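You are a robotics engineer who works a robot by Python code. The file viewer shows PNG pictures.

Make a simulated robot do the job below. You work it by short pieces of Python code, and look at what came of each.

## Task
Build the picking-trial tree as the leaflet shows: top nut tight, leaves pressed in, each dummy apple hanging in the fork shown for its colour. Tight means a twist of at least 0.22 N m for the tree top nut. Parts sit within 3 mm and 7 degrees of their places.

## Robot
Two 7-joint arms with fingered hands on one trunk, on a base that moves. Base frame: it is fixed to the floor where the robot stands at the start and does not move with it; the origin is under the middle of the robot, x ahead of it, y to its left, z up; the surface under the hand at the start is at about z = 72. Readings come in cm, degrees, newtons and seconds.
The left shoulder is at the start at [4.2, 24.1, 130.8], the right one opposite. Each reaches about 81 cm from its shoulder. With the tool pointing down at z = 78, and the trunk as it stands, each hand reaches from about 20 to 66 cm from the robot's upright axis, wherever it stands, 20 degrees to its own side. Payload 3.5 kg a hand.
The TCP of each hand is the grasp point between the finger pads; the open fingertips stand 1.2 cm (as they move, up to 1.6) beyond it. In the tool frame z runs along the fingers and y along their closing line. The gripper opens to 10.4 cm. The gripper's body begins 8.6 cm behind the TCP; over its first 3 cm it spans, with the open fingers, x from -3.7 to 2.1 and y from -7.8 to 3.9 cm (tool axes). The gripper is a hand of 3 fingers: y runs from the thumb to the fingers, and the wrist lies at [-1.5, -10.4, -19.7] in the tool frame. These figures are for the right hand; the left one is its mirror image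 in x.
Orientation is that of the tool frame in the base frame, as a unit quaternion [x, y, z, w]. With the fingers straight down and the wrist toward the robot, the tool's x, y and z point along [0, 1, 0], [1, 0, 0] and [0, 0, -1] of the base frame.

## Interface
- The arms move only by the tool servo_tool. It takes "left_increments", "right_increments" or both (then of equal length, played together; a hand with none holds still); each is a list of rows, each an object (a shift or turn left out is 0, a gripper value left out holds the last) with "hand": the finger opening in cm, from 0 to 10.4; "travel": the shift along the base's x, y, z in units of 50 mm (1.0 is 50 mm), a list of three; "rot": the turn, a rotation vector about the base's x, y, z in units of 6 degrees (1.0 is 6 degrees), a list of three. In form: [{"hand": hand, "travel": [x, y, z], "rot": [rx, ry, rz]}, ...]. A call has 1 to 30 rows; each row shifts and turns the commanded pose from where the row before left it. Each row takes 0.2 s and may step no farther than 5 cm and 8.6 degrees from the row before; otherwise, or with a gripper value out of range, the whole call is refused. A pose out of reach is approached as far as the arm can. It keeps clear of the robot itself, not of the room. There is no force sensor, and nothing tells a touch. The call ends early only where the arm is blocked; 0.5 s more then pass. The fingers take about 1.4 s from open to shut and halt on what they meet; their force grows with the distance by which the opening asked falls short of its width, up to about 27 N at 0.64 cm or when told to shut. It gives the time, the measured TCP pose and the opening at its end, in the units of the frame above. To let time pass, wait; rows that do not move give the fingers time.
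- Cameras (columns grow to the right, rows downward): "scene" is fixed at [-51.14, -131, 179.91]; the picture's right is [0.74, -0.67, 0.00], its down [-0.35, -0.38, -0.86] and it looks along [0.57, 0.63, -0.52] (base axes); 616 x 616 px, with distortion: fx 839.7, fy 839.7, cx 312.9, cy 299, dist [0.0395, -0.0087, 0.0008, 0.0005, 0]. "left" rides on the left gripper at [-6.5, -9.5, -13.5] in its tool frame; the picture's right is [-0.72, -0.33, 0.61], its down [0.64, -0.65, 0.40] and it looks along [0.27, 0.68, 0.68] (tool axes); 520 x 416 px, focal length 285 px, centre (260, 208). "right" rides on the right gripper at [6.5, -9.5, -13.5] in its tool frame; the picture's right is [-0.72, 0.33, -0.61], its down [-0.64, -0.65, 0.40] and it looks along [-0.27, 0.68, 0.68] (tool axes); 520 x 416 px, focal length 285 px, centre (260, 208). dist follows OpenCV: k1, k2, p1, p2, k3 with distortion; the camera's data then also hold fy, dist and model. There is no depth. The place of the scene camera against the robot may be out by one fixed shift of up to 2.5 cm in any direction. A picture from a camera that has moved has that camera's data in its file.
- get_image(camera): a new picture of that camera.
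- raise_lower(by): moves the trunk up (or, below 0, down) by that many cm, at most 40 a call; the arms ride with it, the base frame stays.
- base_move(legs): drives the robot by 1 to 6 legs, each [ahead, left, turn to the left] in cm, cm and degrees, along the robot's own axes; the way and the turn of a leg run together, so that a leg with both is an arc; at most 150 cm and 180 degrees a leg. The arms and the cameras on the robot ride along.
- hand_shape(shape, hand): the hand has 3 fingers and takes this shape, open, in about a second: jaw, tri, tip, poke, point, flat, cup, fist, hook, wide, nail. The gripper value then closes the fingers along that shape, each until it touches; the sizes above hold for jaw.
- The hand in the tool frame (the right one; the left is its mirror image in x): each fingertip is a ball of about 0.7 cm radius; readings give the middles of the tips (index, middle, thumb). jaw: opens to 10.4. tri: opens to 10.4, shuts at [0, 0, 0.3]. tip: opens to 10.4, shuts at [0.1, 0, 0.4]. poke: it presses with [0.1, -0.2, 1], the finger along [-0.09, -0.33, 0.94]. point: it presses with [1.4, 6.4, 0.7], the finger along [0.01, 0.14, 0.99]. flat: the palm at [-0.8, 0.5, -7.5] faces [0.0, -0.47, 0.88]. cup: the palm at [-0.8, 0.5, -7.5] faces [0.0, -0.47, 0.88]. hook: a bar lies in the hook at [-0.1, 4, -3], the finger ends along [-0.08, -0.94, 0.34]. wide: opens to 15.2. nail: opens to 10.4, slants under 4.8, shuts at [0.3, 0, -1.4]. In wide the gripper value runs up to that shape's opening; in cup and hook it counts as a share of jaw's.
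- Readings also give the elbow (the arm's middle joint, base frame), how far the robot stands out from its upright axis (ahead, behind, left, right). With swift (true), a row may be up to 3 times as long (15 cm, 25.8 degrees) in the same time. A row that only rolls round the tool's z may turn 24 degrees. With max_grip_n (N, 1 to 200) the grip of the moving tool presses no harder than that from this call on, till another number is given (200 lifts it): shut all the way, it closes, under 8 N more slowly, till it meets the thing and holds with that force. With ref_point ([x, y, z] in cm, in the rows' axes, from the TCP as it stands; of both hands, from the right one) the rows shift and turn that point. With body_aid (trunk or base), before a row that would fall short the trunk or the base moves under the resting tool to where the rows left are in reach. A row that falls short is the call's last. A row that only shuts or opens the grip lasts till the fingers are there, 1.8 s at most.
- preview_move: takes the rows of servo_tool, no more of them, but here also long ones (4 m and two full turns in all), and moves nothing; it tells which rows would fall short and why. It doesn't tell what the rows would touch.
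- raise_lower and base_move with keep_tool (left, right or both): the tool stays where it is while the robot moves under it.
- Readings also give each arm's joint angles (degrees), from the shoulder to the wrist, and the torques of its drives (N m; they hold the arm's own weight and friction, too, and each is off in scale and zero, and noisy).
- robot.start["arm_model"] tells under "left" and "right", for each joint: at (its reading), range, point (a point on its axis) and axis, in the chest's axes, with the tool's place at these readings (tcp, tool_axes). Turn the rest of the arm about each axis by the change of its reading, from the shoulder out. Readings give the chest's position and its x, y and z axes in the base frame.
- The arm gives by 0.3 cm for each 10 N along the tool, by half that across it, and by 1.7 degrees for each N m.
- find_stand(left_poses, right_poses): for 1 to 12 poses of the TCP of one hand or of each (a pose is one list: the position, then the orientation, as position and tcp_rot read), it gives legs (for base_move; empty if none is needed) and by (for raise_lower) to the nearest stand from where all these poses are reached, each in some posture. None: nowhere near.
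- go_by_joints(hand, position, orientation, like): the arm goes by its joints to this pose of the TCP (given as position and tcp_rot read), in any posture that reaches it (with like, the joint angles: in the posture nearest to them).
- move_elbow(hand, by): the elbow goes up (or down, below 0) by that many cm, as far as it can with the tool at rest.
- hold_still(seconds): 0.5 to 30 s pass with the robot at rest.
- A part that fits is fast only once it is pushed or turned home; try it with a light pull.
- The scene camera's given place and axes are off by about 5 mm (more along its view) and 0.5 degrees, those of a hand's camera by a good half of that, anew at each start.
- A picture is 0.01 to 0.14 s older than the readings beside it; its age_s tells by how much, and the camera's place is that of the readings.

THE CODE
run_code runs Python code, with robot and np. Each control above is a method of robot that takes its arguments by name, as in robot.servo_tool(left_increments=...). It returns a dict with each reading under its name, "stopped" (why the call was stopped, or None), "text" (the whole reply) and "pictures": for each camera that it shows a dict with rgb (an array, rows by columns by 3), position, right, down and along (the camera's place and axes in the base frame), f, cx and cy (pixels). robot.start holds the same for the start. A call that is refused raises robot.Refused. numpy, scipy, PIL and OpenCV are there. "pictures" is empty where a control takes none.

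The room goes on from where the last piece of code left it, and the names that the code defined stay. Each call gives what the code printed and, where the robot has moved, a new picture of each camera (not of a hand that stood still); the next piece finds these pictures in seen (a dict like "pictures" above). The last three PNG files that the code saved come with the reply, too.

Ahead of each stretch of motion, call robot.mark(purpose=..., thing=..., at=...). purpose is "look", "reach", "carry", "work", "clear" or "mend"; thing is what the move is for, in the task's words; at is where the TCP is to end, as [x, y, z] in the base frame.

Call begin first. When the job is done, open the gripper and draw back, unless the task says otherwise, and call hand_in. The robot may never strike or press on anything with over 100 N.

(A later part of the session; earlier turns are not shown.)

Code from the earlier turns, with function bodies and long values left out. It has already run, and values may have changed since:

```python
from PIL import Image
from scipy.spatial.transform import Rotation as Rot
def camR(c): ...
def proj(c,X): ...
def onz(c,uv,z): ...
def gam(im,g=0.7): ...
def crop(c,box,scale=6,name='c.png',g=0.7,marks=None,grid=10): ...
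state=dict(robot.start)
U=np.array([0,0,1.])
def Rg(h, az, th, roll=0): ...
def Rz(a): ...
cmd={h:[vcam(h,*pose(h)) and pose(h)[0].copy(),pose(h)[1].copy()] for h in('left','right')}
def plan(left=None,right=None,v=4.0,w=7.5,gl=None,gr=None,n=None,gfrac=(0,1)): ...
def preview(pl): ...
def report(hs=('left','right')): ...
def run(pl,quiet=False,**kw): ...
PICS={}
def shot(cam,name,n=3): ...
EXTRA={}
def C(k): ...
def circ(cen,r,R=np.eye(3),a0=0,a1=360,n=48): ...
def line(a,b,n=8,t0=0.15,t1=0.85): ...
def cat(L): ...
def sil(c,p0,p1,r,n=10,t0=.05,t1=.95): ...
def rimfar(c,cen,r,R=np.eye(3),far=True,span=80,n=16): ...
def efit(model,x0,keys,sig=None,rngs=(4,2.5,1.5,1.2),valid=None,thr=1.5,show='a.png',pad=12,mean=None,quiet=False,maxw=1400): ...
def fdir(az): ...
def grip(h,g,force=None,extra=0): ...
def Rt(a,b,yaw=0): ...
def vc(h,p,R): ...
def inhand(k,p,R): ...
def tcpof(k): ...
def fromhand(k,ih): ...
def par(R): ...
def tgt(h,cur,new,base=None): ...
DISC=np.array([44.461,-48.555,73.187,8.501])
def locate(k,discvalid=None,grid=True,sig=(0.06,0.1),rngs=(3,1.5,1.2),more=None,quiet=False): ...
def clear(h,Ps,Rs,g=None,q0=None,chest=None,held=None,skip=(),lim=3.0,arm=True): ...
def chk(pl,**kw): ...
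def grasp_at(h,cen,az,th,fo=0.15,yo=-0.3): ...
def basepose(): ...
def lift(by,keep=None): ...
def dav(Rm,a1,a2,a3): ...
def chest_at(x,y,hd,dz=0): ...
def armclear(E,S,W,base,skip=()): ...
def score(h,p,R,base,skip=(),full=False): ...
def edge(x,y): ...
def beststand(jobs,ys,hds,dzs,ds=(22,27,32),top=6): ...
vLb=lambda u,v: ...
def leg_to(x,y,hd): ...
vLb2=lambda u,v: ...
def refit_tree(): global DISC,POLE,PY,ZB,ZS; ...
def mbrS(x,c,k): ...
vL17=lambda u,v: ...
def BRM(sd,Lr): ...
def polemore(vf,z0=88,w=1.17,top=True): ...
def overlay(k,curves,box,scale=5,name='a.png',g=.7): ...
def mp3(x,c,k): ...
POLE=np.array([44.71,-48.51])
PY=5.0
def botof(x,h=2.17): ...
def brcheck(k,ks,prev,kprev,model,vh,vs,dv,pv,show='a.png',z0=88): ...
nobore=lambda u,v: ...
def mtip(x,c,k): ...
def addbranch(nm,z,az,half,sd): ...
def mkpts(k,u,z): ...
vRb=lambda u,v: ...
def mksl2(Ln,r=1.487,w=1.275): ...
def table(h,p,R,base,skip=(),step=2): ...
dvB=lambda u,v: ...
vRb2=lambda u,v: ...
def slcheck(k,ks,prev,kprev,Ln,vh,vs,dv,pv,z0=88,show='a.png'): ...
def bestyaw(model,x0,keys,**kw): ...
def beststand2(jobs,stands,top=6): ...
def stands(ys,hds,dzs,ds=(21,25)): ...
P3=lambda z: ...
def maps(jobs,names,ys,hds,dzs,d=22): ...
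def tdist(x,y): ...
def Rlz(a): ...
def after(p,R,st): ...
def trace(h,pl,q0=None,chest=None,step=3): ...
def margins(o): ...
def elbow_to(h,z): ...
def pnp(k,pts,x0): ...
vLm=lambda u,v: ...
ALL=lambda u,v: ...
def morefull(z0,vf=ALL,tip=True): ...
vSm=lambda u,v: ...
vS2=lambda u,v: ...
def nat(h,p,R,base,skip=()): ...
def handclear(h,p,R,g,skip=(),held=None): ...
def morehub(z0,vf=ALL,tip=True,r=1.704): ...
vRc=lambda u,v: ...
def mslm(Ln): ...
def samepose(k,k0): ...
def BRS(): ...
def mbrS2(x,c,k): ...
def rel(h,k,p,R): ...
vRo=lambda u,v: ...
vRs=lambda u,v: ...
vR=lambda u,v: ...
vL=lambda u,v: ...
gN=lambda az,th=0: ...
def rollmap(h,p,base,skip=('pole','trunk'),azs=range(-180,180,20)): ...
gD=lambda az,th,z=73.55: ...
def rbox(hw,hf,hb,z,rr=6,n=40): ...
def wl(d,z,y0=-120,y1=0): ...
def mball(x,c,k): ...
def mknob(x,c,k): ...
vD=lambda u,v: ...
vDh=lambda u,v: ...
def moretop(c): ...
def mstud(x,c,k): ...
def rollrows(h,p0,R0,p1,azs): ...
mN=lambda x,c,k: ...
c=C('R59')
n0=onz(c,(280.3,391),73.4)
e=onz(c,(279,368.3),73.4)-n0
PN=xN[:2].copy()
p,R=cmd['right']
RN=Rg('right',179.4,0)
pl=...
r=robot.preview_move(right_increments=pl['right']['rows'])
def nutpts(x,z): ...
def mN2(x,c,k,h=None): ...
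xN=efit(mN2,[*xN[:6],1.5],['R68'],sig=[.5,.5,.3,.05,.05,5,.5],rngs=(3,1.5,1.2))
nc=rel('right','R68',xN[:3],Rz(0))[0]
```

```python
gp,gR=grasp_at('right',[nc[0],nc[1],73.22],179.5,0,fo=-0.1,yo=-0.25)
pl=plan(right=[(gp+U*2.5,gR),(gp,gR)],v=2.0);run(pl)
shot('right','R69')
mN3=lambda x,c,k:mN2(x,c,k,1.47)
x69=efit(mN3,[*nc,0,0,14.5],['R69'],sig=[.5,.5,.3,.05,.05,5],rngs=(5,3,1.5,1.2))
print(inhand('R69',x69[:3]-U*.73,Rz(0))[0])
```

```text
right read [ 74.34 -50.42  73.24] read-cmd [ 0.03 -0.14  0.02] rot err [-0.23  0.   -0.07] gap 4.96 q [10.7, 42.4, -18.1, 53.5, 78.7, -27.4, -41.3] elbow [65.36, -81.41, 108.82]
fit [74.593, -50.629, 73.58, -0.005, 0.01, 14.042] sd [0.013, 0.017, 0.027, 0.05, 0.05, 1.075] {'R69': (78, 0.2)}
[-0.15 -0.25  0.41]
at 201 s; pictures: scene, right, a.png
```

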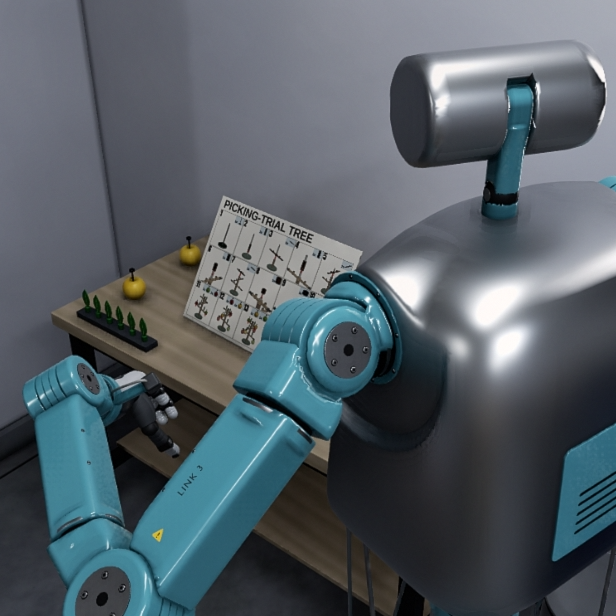

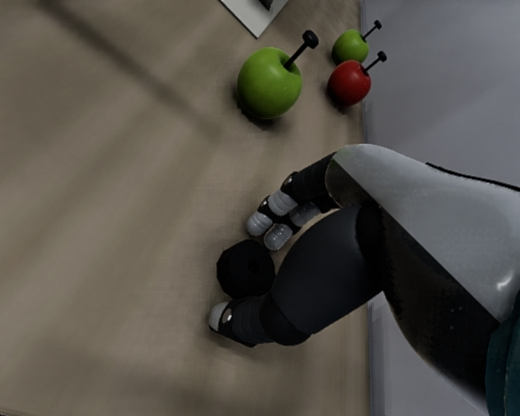

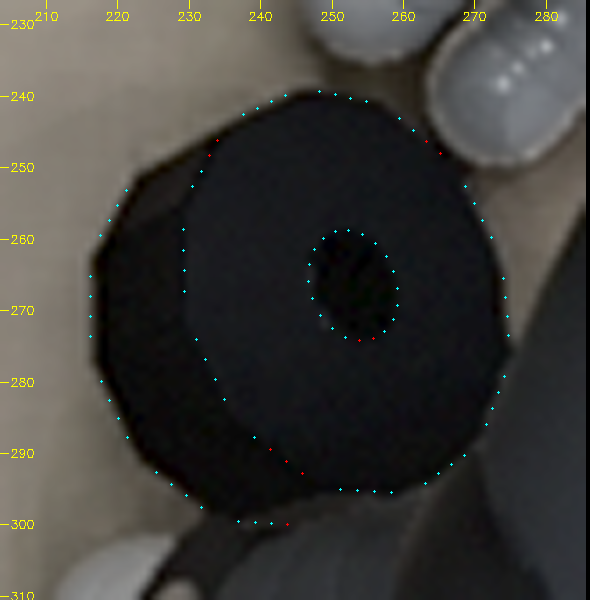

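```python
grip('right',0,force=10)
robot.mark(purpose='carry',thing='tree top nut',at=[*map(float,POLE),107.4])
p,R=cmd['right']
run(plan(right=[(p+U*3,R)],v=2))
lift(16)
shot('right','R70')
p,R=fromhand('R70',inhand('R69',x69[:3],Rt(*x69[3:6])));x0=np.r_[p,par(R)];print(x0)
vN=lambda u,v:(v<283)
x70=efit(mN3,x0,['R70'],sig=[.3,.3,.2,4,4,5],valid={'R70':vN},rngs=(4,3,1.5,1.2))
ihN=inhand('R70',x70[:3],Rt(*x70[3:6]));print(ihN[0],par(ihN[1]@np.diag([1,-1,-1])))
```

```text
right gap 3.01 tips [[0.56, 2.16, 0.45], [-1.08, 2.14, 0.46], [-0.03, -2.22, 0.32]] stopped None t 202.3
right read [ 74.42 -50.41  76.29] read-cmd [ 0.11 -0.13  0.07] rot err [-0.46 -0.11 -0.07] gap 2.89 q [6.9, 47.4, -18.0, 63.7, 72.0, -28.7, -28.5] elbow [67.21, -83.46, 110.29]
trunk None [20.83, -85.65, 147.16] 0.550047932282454 [-56.5, 18.9] t 205.9
left read [ -4.51 -51.35 119.88] read-cmd [ 0.07  0.05 -0.22] rot err [0. 0. 0.] gap 5.84 q [-18.4, 54.8, 19.5, 123.3, 89.6, -68.5, 2.5] elbow [-28.19, -80.88, 130.43]
right read [ 74.5  -50.37  92.13] read-cmd [ 0.19 -0.09 -0.09] rot err [-0.34 -0.11 -0.07] gap 2.89 q [7.9, 42.2, -12.4, 58.5, 69.2, -33.1, -34.1] elbow [65.28, -83.26, 124.75]
[ 74.57 -50.6   92.58  -0.05   0.12  13.98]
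fit [74.61, -50.436, 92.575, -0.179, -1.512, 15.797] sd [0.02, 0.033, 0.047, 0.532, 0.5, 1.329] {'R70': (55, 0.11)}
[-0.19 -0.1  -0.32] [np.float64(-0.148522212810768), np.float64(-1.53259272204598), np.float64(163.5559962559299)]
at 206 s; pictures: scene, right, left, a.png
```

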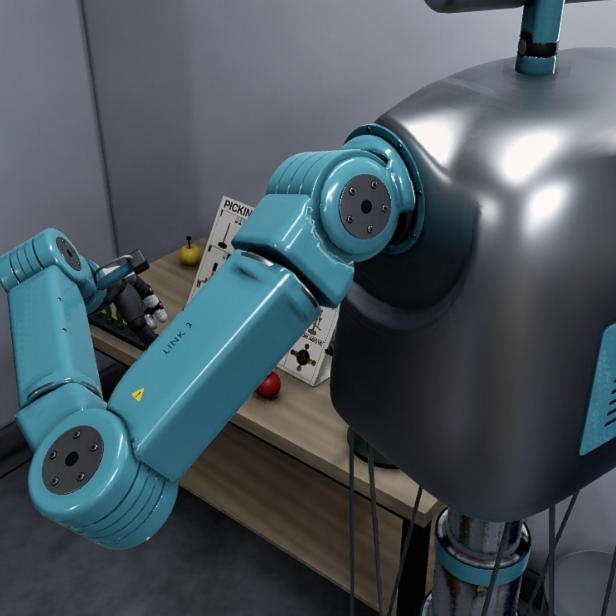

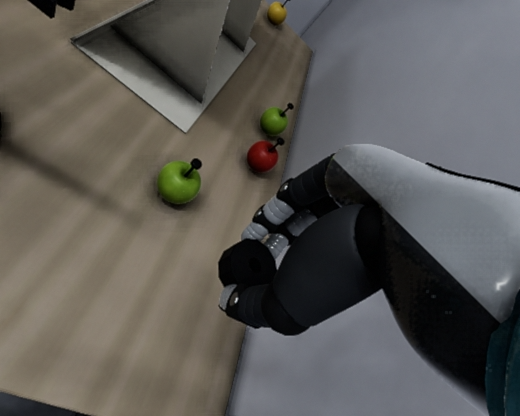

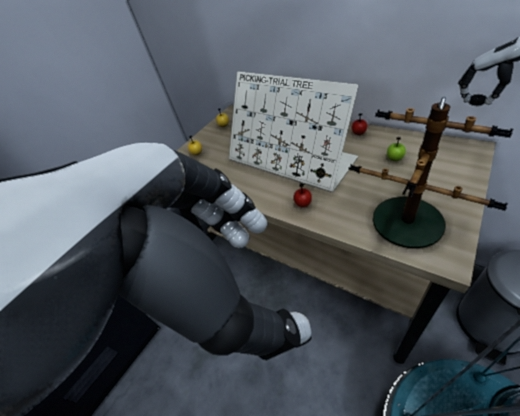

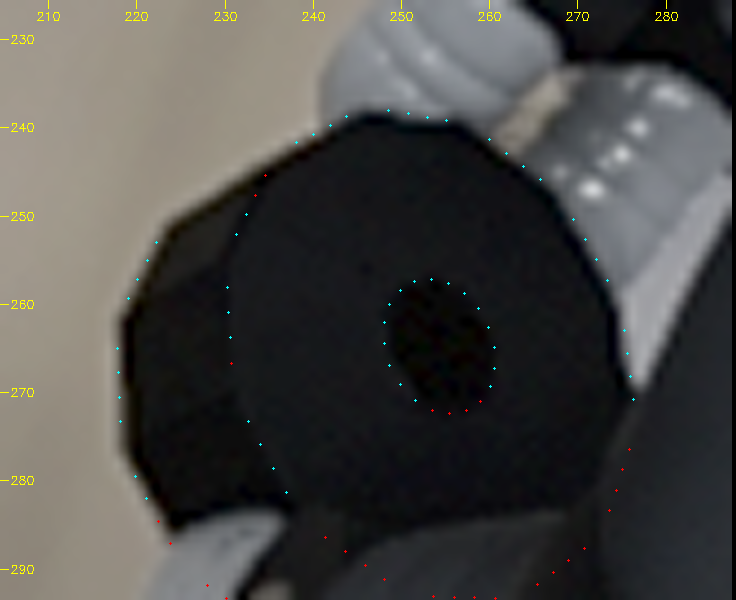

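```python
def nutpose(axis,zb,az,ih=np.array([-0.19,-0.05,-0.32])):
    R=Rg('right',az,0);return np.array([axis[0],axis[1],zb+1.47])-R@ih,R
AX=np.array([44.8,-48.45])
hovN=nutpose(AX,109.8,375)
wr=[(np.array([73,-50,103]),Rg('right',195,0)),(np.array([64,-49.5,110.5]),Rg('right',235,0)),(np.array([53,-49,111.5]),Rg('right',305,0)),hovN]
gl=np.array([*POLE,94.6])-fdir(PY)*9.0+U*.3
for az,th in ((5,45),(5,52)):
    RL=Rg('left',az,th);print(nat('left',gl,RL,(*basepose(),16),skip=('t2','t2s1')),handclear('left',gl,RL,4,skip=('t2',)),proj(vc('left',gl,RL),[[*POLE,106.4],[*POLE,110],[*POLE,104.5],[*POLE,73.2]]))
RL=Rg('left',5,50)
hovL=(gl-RL[:,2]*5.5,RL)
wl_=[(np.array([18,-50,108]),Rg('left',-5,42)),hovL]
pl=plan(left=wl_,right=wr,v=3.5,w=8,gl=4.2)
clear('right',pl['right']['P'],pl['right']['R'],g=3,lim=5);clear('left',pl['left']['P'],pl['left']['R'],lim=5)
trace('right',pl,step=4);trace('left',pl,step=4)
print(len(pl['right']['rows']))
r=preview(pl)
```

```text
(24, array([ 32.,   9., -92.,  73., -30., -41., 146.])) {'t2s1': 1.8} [[483.7   54.81]
 [546.02 -60.45]
 [459.76  99.08]
 [319.62 358.28]]
(18, array([ 17.,   7., -69.,  69., -45., -26., 140.])) {'t2s1': 1.8} [[488.92  82.13]
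 [552.45 -13.27]
 [463.31 120.58]
 [298.06 368.73]]
right clearances {('pole', 'hand'): (3.5, 28)} end q [  66.   23.  -81.   71.   86. -115. -151.] max ik err 0.58 elbow [ 56.9  -61.13 135.52]
left clearances {('t2', 'hand'): (2.9, 28)} end q [-10.  -9. -23.  87.  11. -23.  36.] max ik err 0.0 elbow [  2.5  -84.51 117.54]
   [ 73. -50. 102.] [  3.  55.  -9.  78.  77. -46. -35.] 0.0 [ 70. -86. 130.]
   [ 66. -50. 110.] [ 12.  58. -13.  87.  89. -65. -55.] 0.0 [ 71. -83. 132.]
   [ 60. -49. 111.] [ 27.  52. -23.  83.  91. -84. -76.] 0.0 [ 69. -78. 131.]
   [ 55. -49. 111.] [  39.   43.  -34.   76.   89. -101.  -96.] 0.0 [ 66. -72. 131.]
   [ 51. -49. 111.] [  48.   33.  -45.   71.   85. -113. -116.] 0.0 [ 62. -67. 131.]
   [ 47. -49. 111.] [  59.   27.  -66.   69.   86. -115. -136.] 0.5 [ 59. -63. 134.]
   [ 45. -48. 111.] [  66.   23.  -81.   71.   86. -115. -151.] 0.1 [ 57. -61. 136.]
   [ -0. -51. 118.] [-16.  51.  10. 127.  79. -63.  12.] 0.0 [-27. -81. 129.]
   [  6. -51. 115.] [-12.  42.  -1. 129.  63. -60.  24.] 0.0 [-23. -81. 125.]
   [ 11. -50. 112.] [-11.  31. -10. 127.  46. -58.  31.] 0.0 [-18. -81. 121.]
   [ 17. -50. 109.] [-11.  18. -16. 122.  31. -53.  35.] 0.0 [-12. -83. 118.]
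   [ 22. -50. 105.] [-12.   7. -21. 112.  21. -45.  36.] 0.0 [ -6. -84. 117.]
   [ 28. -50. 101.] [-12.  -2. -23.  99.  15. -33.  36.] 0.0 [ -1. -85. 117.]
   [ 32. -50.  98.] [-10.  -9. -23.  87.  11. -23.  36.] 0.0 [  3. -85. 118.]
28
every row is in reach
left fingertips at the last pose, as now bent (base frame): [[31.9, -46.0, 98.6], [30.8, -46.0, 97.4], [32.1, -53.4, 98.3]]
right fingertips at the last pose, as now bent (base frame): [[46.2, -50.5, 110.6], [44.6, -51.0, 110.7], [44.5, -46.4, 110.7]]
at 206 s; pictures: scene
```

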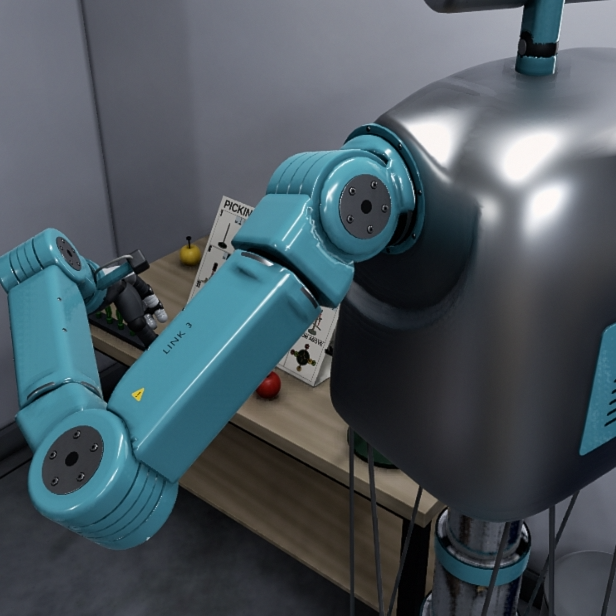

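```python
hovN=nutpose(AX,109.6,370);wr[-1]=hovN
pl=plan(left=wl_,right=wr,v=3.5,w=8,gl=4.2)
run(pl)
shot('right','R71');shot('left','L71')
Image.fromarray(np.hstack([gam(PICS['R71']['rgb']),gam(PICS['L71']['rgb'])])).save('a.png')
print(state["right joints allow a turn about the tool's z of"],state['chest position'])
```

```text
left read [ 31.52 -49.81  98.35] read-cmd [-0.03 -0.15 -0.09] rot err [-0.02 -0.1  -0.33] gap 4.11 q [-6.3, -1.5, -31.6, 86.5, -0.2, -22.5, 57.8] elbow [-0.77, -82.46, 117.07]
right read [ 45.23 -48.52 110.84] read-cmd [ 0.23 -0.05  0.09] rot err [ 0.34  0.03 -0.13] gap 2.88 q [74.3, 23.6, -95.4, 69.9, 98.9, -105.3, -148.1] elbow [57.48, -60.4, 138.82]
[300.0, -40.0] [20.85, -85.66, 147.2]
at 212 s; pictures: scene, right, left, a.png
```

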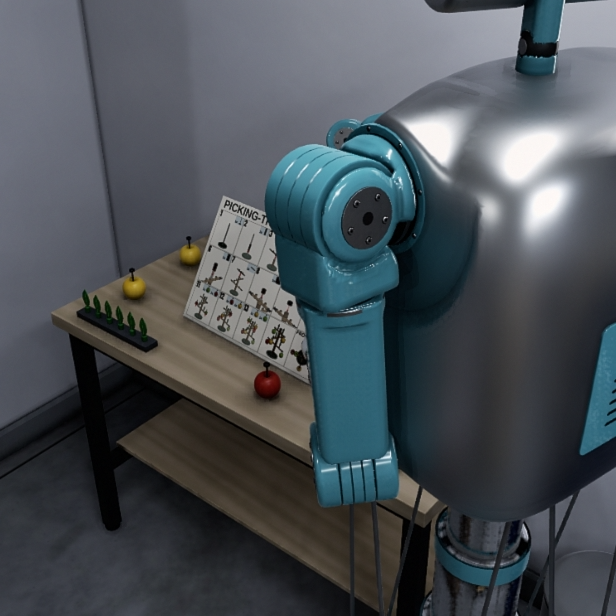

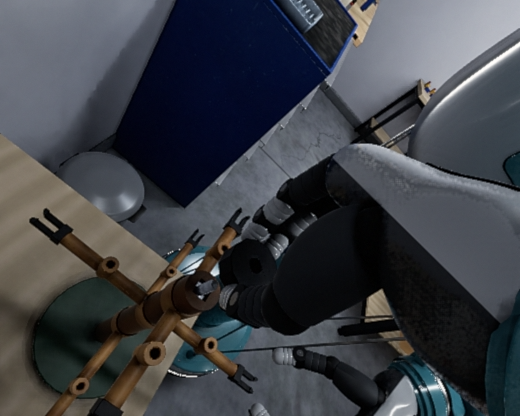

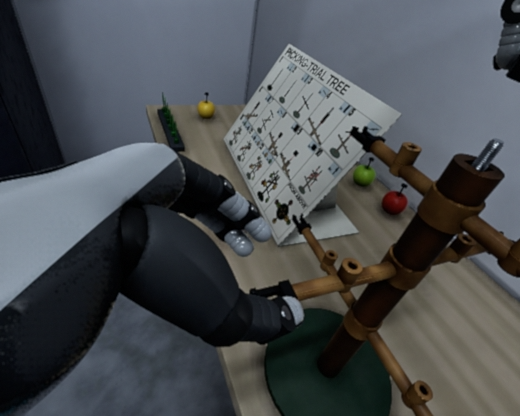

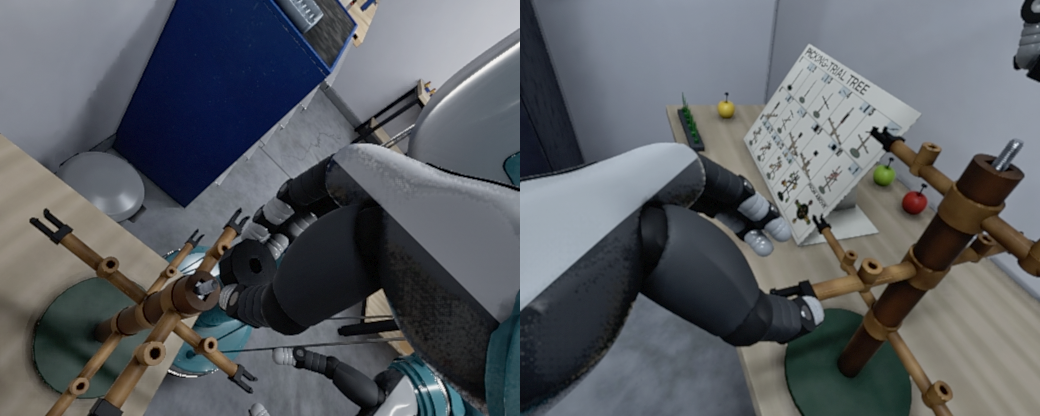

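```python
crop(PICS['R71'],(165,230,290,320),9,'b.png',g=.5)
ZD=104.58
def mtop(x,c,k):
    # x: pole xy, dz, yaw of top branch ; D top ring, stud, sockets of top branch
    o=np.array([x[0],x[1],x[2]]);L=[circ(o+U*ZD,1.487,n=36),sil(c,o+U*(ZD+.4),o+U*106.1,.39,n=6),rimfar(c,o+U*102.42,1.704,far=False,span=60,n=12)]
    for s in (1,-1): L.append(circ(o+U*103.22+s*5*fdir(x[3]),.736,n=16))
    return cat(L)
c=C('R71');print(onz(c,(202,291),ZD))
tR=efit(mtop,[44.9,-48.5,0,95.3],['R71'],sig=[.4,.4,.3,2],rngs=(5,3,1.5,1.2),valid={'R71':lambda u,v:(u<216)|(v<245)},show='a.png')
tL=efit(mtop,[44.7,-48.5,0,95.3],['L71'],sig=[.4,.4,.3,2],rngs=(5,3,1.5,1.2),valid={'L71':lambda u,v:(u<516)},show='c.png')
```

```text
[ 44.8  -48.16 104.58]
fit [44.813, -48.338, -0.097, 95.584] sd [0.01, 0.016, 0.042, 0.123] {'R71': (64, 0.26)}
fit [45.543, -48.216, -0.293, 97.956] sd [0.054, 0.031, 0.022, 0.302] {'L71': (66, 0.27)}
at 212 s; pictures: b.png, a.png, c.png
```

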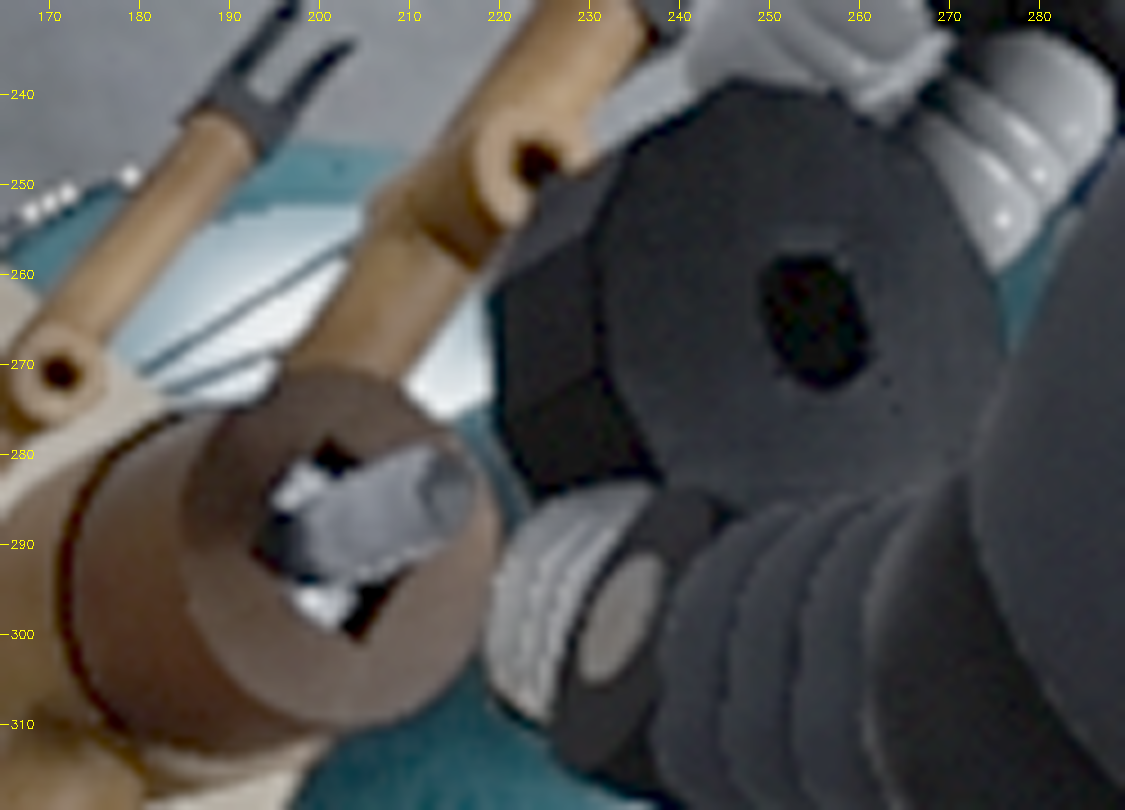

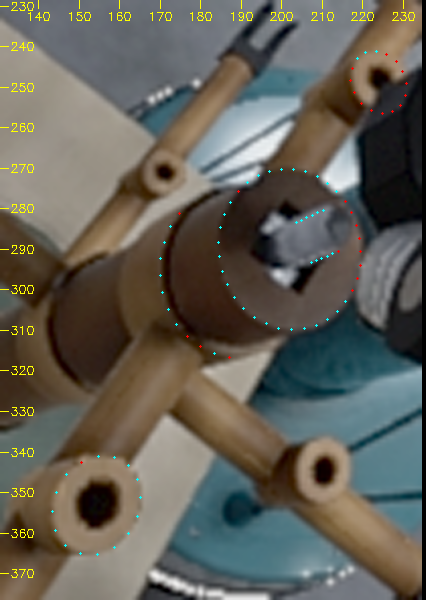

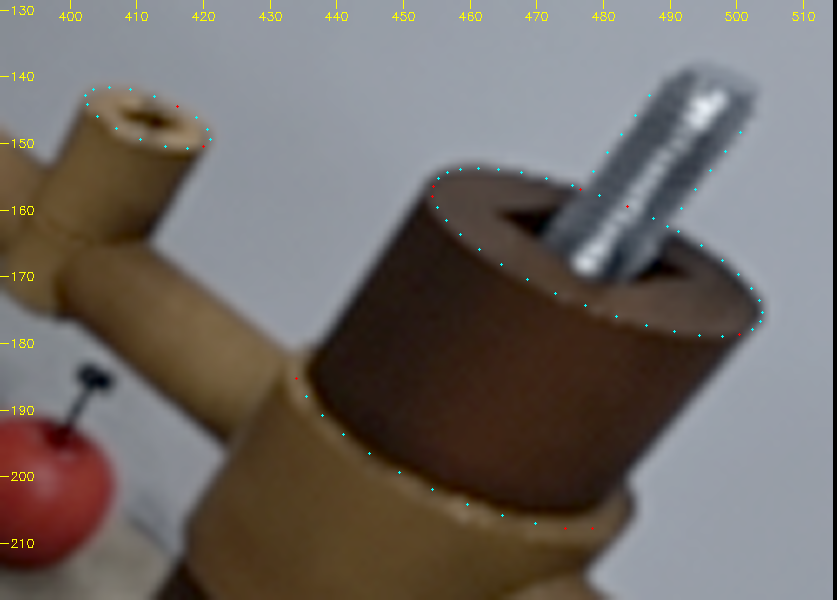

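```python
def moretree(c,vf=ALL):
    o=np.array([*POLE,0]);L=[(circ(o+U*ZD,1.487,n=36),vf),(sil(c,o+U*(ZD+.4),o+U*106.1,.39,n=6),vf),(sil(c,o+U*74.5,o+U*83.5,1.487,n=10),vf),(sil(c,o+U*87,o+U*93,1.487,n=8),vf),(sil(c,o+U*96,o+U*100,1.487,n=8),vf)]
    return L
EXTRA['L71']=np.zeros(6)
locate('L71',lambda u,v:(v<412)&~((u<305)&(v<345)),more=moretree,grid=True,rngs=(5,3,1.5,1.2),sig=(.2,.3))
c=C('L71')
overlay('L71',[circ(DISC[:3],DISC[3])[0],circ([*POLE,ZD],1.487)[0],circ([*POLE,106.36],.31)[0],circ([*POLE,95.68],1.7)[0],circ([*POLE,86.45],1.7)[0],circ([*POLE,102.42],1.7)[0]],(240,100,520,416),3.2,'a.png')
print([n for n in ('BM','BL') if n in globals()])
BM_=BRM(6.25,10.3);BL_=BRM(7.5,12.5)
t2=efit(BM_,[*POLE,95.68,0,0,5],['L71'],sig=[.1,.1,.1,2,2,3],valid={'L71':lambda u,v:((u<388)&(u>306))|((u>438)&(v>232)&(u<480))},show='b.png')
```

```text
locate L71 [-0.09 -0.04  0.02 -0.1   0.1   0.  ] [226, 43, 34, 6, 12, 12, 15] med 0.11
['BL']
fit [44.766, -48.515, 95.684, 0.248, -0.232, 5.362] sd [0.056, 0.034, 0.051, 0.359, 0.184, 0.108] {'L71': (54, 0.21)}
at 212 s; pictures: a.png, b.png
```

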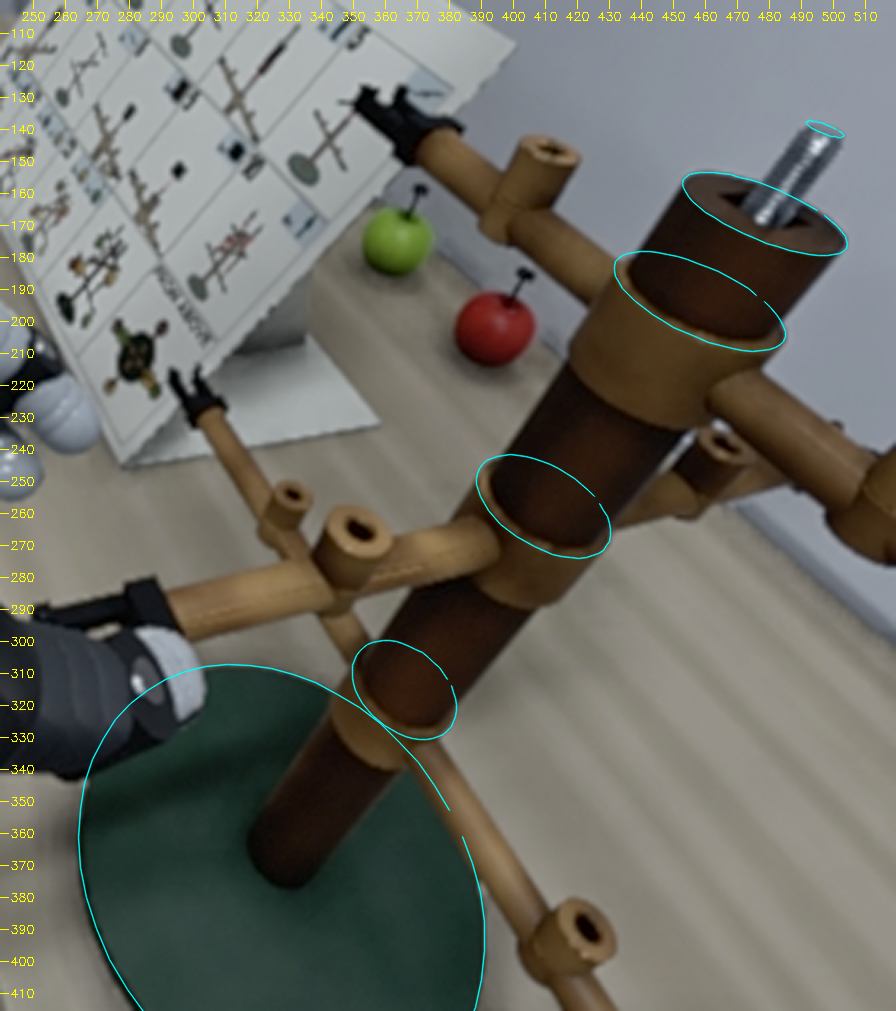

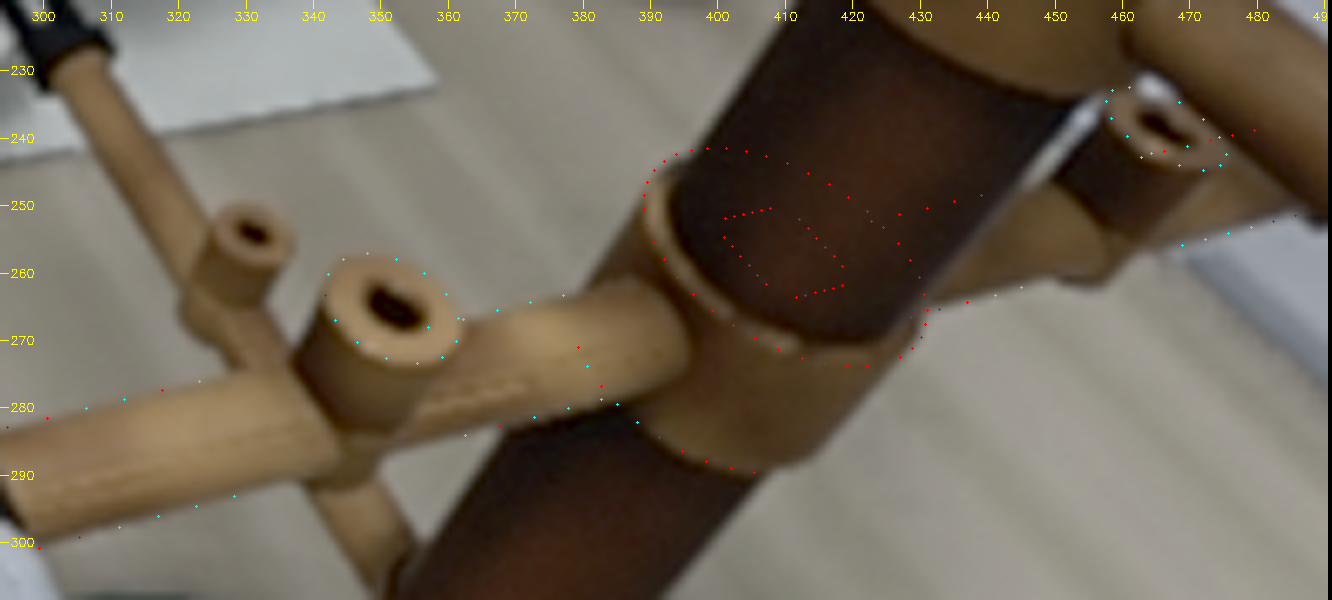

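```python
rod=np.array([44.73,-48.51,94.6])-fdir(5.36)*9.0
gl=rel('left','L71',rod+U*.3,None)[0];RL=Rg('left',5.4,50);gl=gl+RL[:,1]*0.08
robot.mark(purpose='reach',thing='middle branch (to steady the tree)',at=[float(v) for v in gl])
pl=plan(left=[(gl,RL)],v=2.0);chk(pl,skip=('t2',));run(pl)
shot('left','L72')
EXTRA['L72']=np.zeros(6)
locate('L72',lambda u,v:(v<412)&~((u<305)&(v<345)),more=lambda c:moretree(c,lambda u,v:(u<516)&~((u<310)&(v<345))),grid=True,rngs=(4,3,1.5,1.2),sig=(.2,.3))
print(inhand('L72',rod,np.eye(3))[0],state['left_fingertips'])
```

```text
left clearances {('t2s1', 'hand'): (1.8, 4)} end q [ -3. -11. -28.  69.  -7. -13.  57.] max ik err 0.0 elbow [  4.45 -80.82 117.77]
left read [ 35.97 -49.23  95.06] read-cmd [0.02 0.04 0.04] rot err [-0.1  -0.11 -0.01] gap 4.11 q [16.5, 5.9, -67.9, 69.1, -41.4, -27.1, 134.6] elbow [-2.38, -71.58, 118.14]
locate L72 [-0.11 -0.08 -0.09  0.14  0.07 -0.11] [217, 30, 34, 6, 7, 13, 14] med 0.07
[ 0.25 -0.13  0.26] [[-0.55, 2.76, 0.41], [1.08, 2.72, 0.41], [0.04, -2.9, 0.22]]
at 214 s; pictures: scene, left
```

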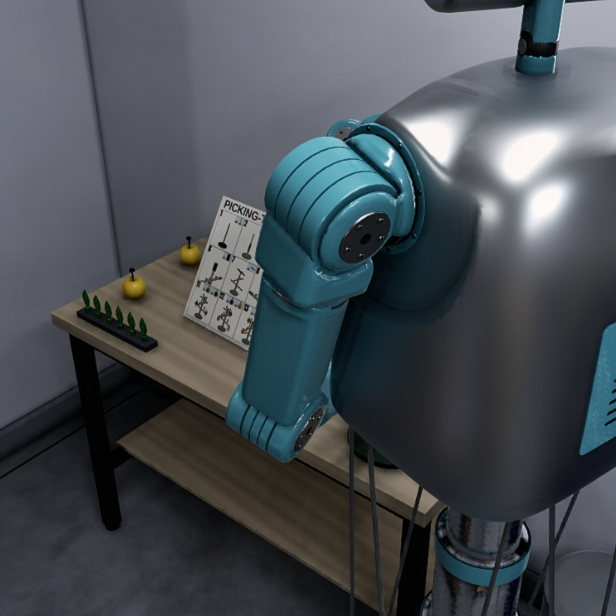

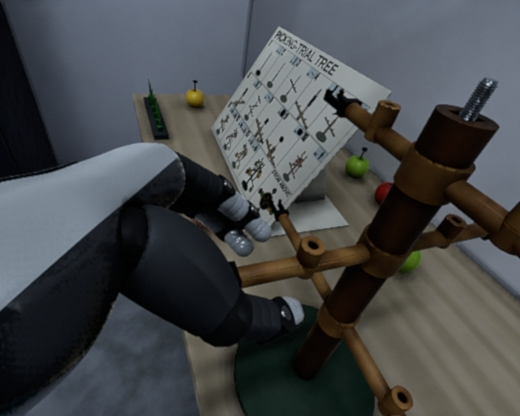

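```python
robot.mark(purpose='work',thing='middle branch (steady the tree)',at=[float(v) for v in gl])
grip('left',0,force=6)
shot('left','L73');shot('right','R73');samepose('L73','L72')
report()
def dimg(k1,k2,box,name,s=4):
    a=crop(PICS[k1],box,s,None,g=.6,grid=20);b=crop(PICS[k2],box,s,None,g=.6,grid=20);Image.fromarray(np.hstack([a,b])).save(name)
dimg('L72','L73',(380,60,520,230),'a.png')
tR=efit(mtop,tR,['R73'],sig=[.4,.4,.3,2],rngs=(3,1.5,1.2),valid={'R73':lambda u,v:(u<216)|(v<245)},show=None)
p,R=fromhand('R73',ihN);x0=np.r_[p,par(R)]
x73=efit(mN3,x0,['R73'],sig=[.3,.3,.1,4,4,5],valid={'R73':vN},rngs=(3,1.5,1.2),show='b.png')
tp=efit(mtip,[*tR[:2],106.36+tR[2],.31],['R73'],sig=[.3,.3,.005,.02],rngs=(2,1.5,1.2),show='c.png')
print(tcpof('R73')[0],cmd['right'][0])
```

```text
left gap 0.14 tips [[-0.72, 0.51, 0.51], [1.09, 0.64, 0.42], [-0.02, -1.56, 0.47]] stopped None t 215.9
shift (0.4977673001259575, 0.1877219485509869)
left read [ 36.   -49.22  95.09] read-cmd [0.05 0.05 0.07] rot err [-0.1  -0.26 -0.01] gap 0.14 q [16.4, 5.9, -67.8, 69.1, -41.4, -27.1, 134.6] elbow [-2.38, -71.58, 118.14]
right read [ 45.21 -48.49 110.83] read-cmd [ 0.21 -0.02  0.08] rot err [ 0.34  0.03 -0.24] gap 2.82 q [74.2, 23.6, -95.3, 69.7, 98.9, -105.4, -148.1] elbow [57.48, -60.4, 138.82]
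fit [44.822, -48.288, 0.087, 95.326] sd [0.01, 0.016, 0.04, 0.113] {'R73': (65, 0.23)}
fit [44.906, -48.386, 111.182, 1.023, 1.899, -153.188] sd [0.015, 0.035, 0.046, 0.478, 0.666, 1.518] {'R73': (50, 0.11)}
fit [44.808, -48.285, 106.447, 0.337] sd [0.013, 0.012, 0.005, 0.008] {'R73': (17, 0.14)}
[ 45.1  -48.5  110.79] [ 45.   -48.47 110.75]
at 216 s; pictures: scene, left, a.png, b.png, c.png
```

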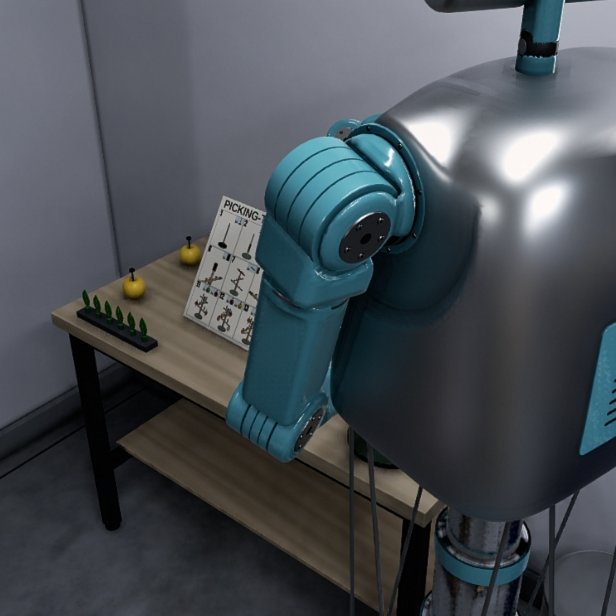

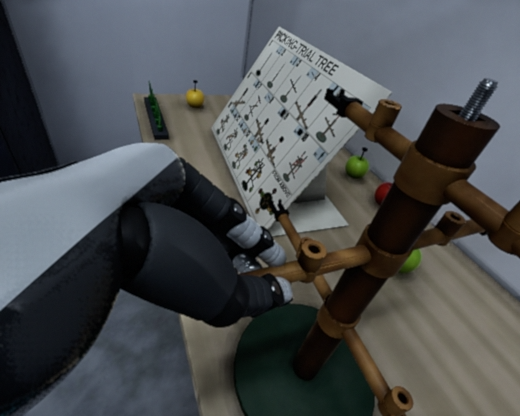

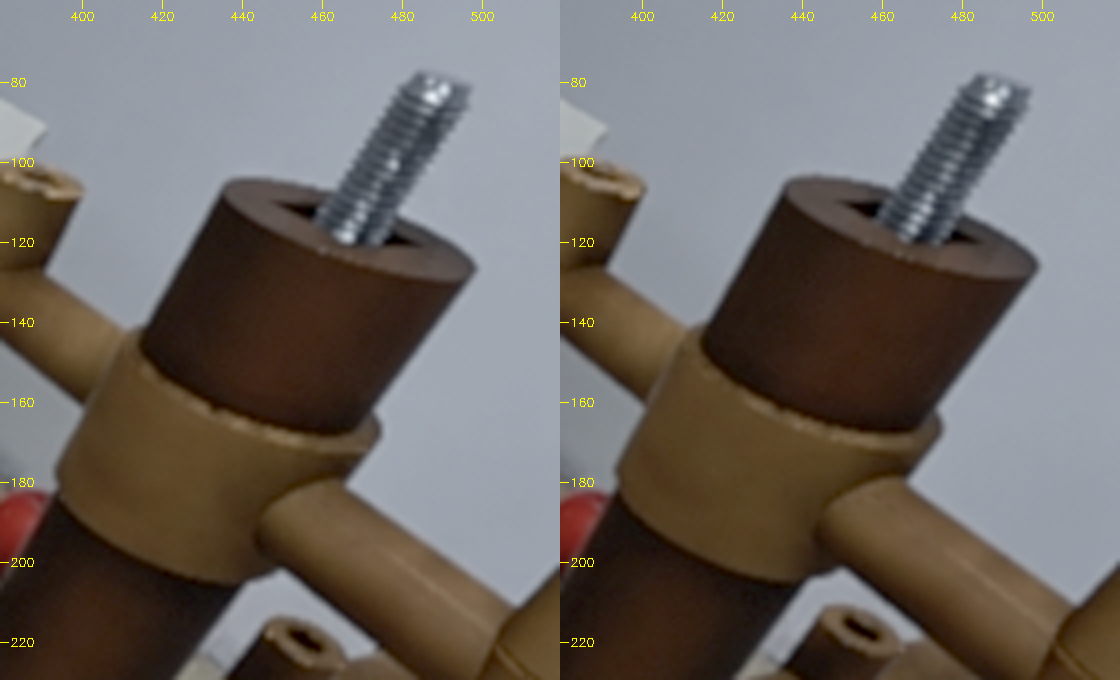

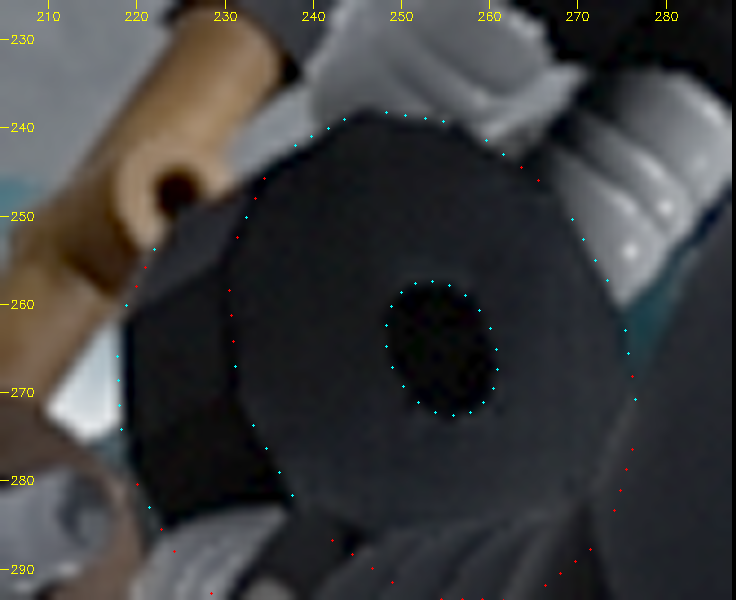

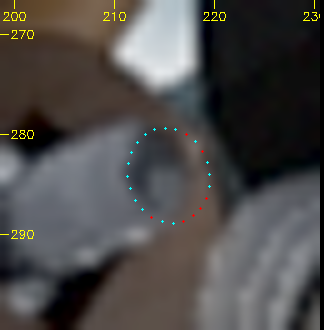

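```python
robot.mark(purpose='carry',thing='tree top nut',at=[44.9,-48.4,107.4])
cur=(x73[:3]-1.47*Rt(*x73[3:6])[:,2],Rt(0.7,1.5,0))
w=tgt('right',cur,(np.array([44.815,-48.29,106.45+0.35]),np.eye(3)))
run(plan(right=[w],v=1.0))
shot('left','L74');shot('right','R74');samepose('L74','L72')
crop(PICS['L74'],(400,0,520,140),6,'a.png',g=.5)
tR=efit(mtop,tR,['R74'],sig=[.4,.4,.3,2],rngs=(3,1.5,1.2),valid={'R74':lambda u,v:(u<213)},show='b.png')
p,R=fromhand('R74',ihN);x0=np.r_[p,par(R)]
x74=efit(mN3,x0,['R74'],sig=[.3,.3,.1,4,4,5],valid={'R74':vN},rngs=(3,1.5,1.2),show=None)
print(x74[:3]-1.47*Rt(*x74[3:6])[:,2])
```

```text
right read [ 45.01 -48.54 107.83] read-cmd [ 0.08 -0.16 -0.01] rot err [ 0.34  0.32 -0.01] gap 2.82 q [71.4, 20.5, -96.5, 64.2, 96.5, -104.0, -150.6] elbow [55.94, -60.06, 137.28]
shift (0.9153671150938294, 0.44100344264856517)
fit [44.829, -48.295, 0.005, 95.314] sd [0.017, 0.022, 0.056, 0.146] {'R74': (35, 0.25)}
fit [44.811, -48.382, 108.156, 0.948, 1.83, -154.074] sd [0.016, 0.041, 0.052, 0.509, 0.613, 1.548] {'R74': (55, 0.19)}
[ 44.76 -48.36 106.69]
at 217 s; pictures: scene, right, a.png, b.png
```

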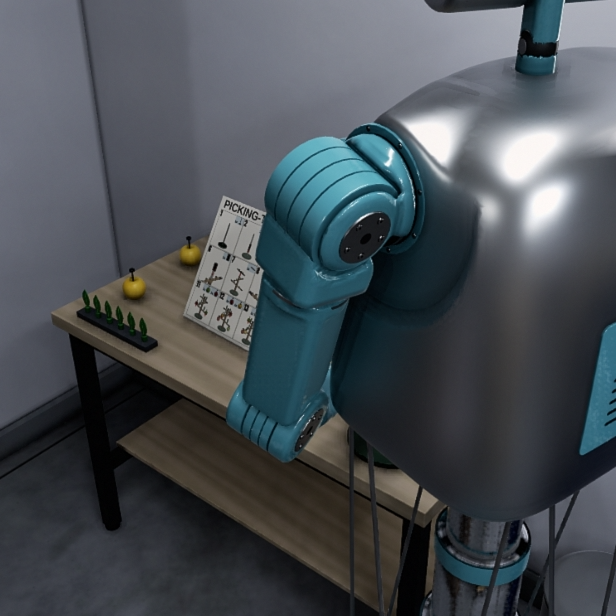

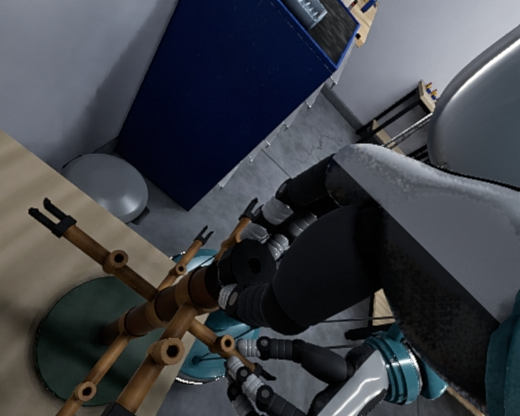

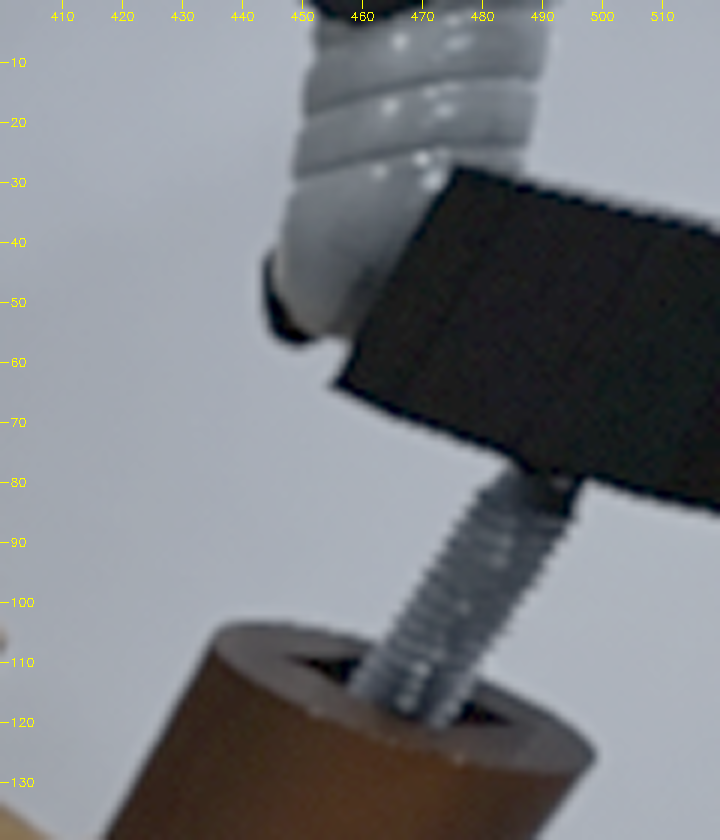

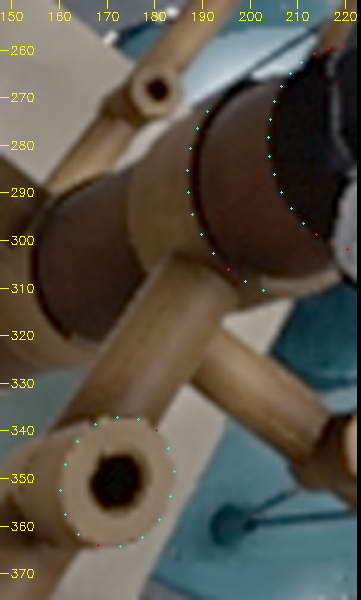

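```python
vLt=lambda u,v:(u<516)&~((u<310)&(v<345))
def locL(k,k0=None,top=True):
    if k0: 
        for f in('position','right','down','along'): PICS[k][f]=PICS[k0][f]
        EXTRA[k]=EXTRA[k0].copy()
    def more(c):
        o=np.array([*POLE,0]);L=moretree(c,vLt);L[0]=(rimfar(c,o+U*ZD,1.487,far=False,span=100,n=20),vLt) if top else (sil(c,o+U*102.6,o+U*103.8,1.487,n=6),vLt)
        if not top: del L[1]
        return L
    locate(k,lambda u,v:(v<412)&~((u<305)&(v<345)),more=more,grid=True,rngs=(2.5,1.5,1.2),sig=(.2,.3))
locL('L74','L72')
c=C('L74')
ts=efit(lambda x,c,k:sil(c,[x[0],x[1],104.9],[x[0],x[1],106.0],x[2],n=12),[*POLE,.39],['L74'],sig=[.05,.05,.03],rngs=(2,1.5),show=None)
# shift right camera so that its tree fit coincides with POLE
EXTRA['R74']=np.zeros(6);p0=C('R74')['position'];EXTRA['R74']=np.array([.1,0,0,0,0,0]);print(C('R74')['position']-p0)
EXTRA['R74']=np.r_[POLE[0]-tR[0],POLE[1]-tR[1],-tR[2],0,0,0]
def mNL(x,c,k):
    if k[0]=='R': return mN3(x,c,k)
    R=Rt(*x[3:6]);T=nutpts(x,0);B=nutpts(x,-1.47);d=R.T@(c['position']-np.array(x[:3]));a=np.degrees(np.arctan2(d[1],d[0]));i0=int(np.floor(a/30));L=[]
    for i in range(i0-2,i0+3): L.append(line(B[i%12],B[i%12+1],5,.15,.85))
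    for i in range(i0+4,i0+9): L.append(line(T[i%12],T[i%12+1],5,.15,.85))
    j=int(np.argmin([np.cross(np.array([*POLE,0])-c['position'],t-c['position'])[2]*-1 for t in T[:12]]));L.append(line(T[j],B[j],10,.1,.9))
    return cat(L)
x0=x74.copy();x0[:3]+=EXTRA['R74'][:3]
xj=efit(mNL,x0,['R74','L74'],sig=[.3,.3,.2,4,4,5],valid={'R74':vN,'L74':lambda u,v:(u<517)&~((u>483)&(u<499)&(v>70))},rngs=(3,2,1.5,1.2))
print('nut bottom',xj[:3]-1.47*Rt(*xj[3:6])[:,2],'pole',POLE,ts)
```

```text
locate L74 [-0.16  0.   -0.12  0.1   0.   -0.05] [221, 29, 16, 6, 4, 13, 14] med 0.08
fit [44.735, -48.54, 0.349] sd [0.04, 0.03, 0.003] {'L74': (24, 0.06)}
[-0.07 -0.04  0.06]
fit [44.999, -48.431, 108.155, -0.032, -0.1, -144.246] sd [0.008, 0.013, 0.015, 0.397, 0.643, 1.557] {'R74': (47, 0.31), 'L74': (17, 0.68)}
nut bottom [ 45.   -48.43 106.68] pole [ 44.71 -48.51] [ 44.74 -48.54   0.35]
at 217 s; pictures: a.png
```

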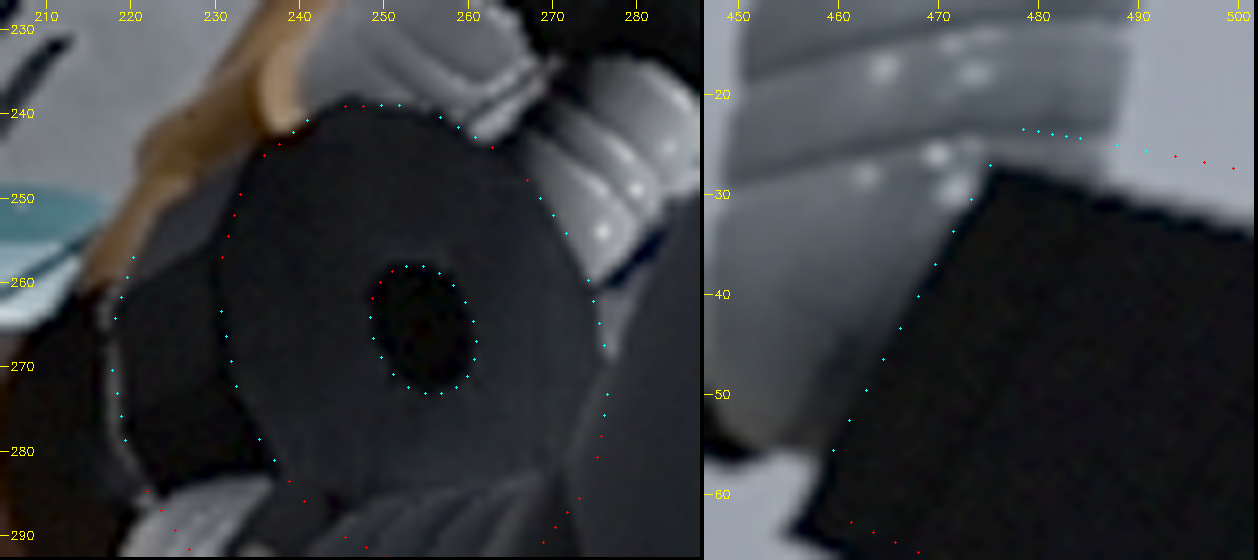

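```python
def shiftcam(k,d):
    EXTRA[k]=np.zeros(6);EXTRA[k][:3]=camR(C(k))@np.array(d)
sh=np.r_[POLE[0]-tR[0],POLE[1]-tR[1],-tR[2]];shiftcam('R74',sh);print(C('R74')['position']-p0,sh)
x0=x74.copy();x0[:3]+=sh;x0[3:5]=0
xj=efit(mNL,x0,['R74','L74'],sig=[.3,.3,.2,4,4,2],valid={'R74':vN,'L74':lambda u,v:(u<517)&~((u>483)&(u<499)&(v>70))},rngs=(4,3,2,1.5,1.2))
print('nut bottom',xj[:3]-1.47*Rt(*xj[3:6])[:,2],'pole',POLE,ts)
```

```text
[-0.12 -0.21 -0.  ] [-0.12 -0.21 -0.01]
fit [44.646, -48.69, 108.021, -0.153, 1.1, -150.375] sd [0.005, 0.007, 0.004, 0.154, 0.191, 0.871] {'R74': (58, 0.23), 'L74': (36, 0.1)}
nut bottom [ 44.62 -48.69 106.55] pole [ 44.71 -48.51] [ 44.74 -48.54   0.35]
at 217 s; pictures: a.png
```

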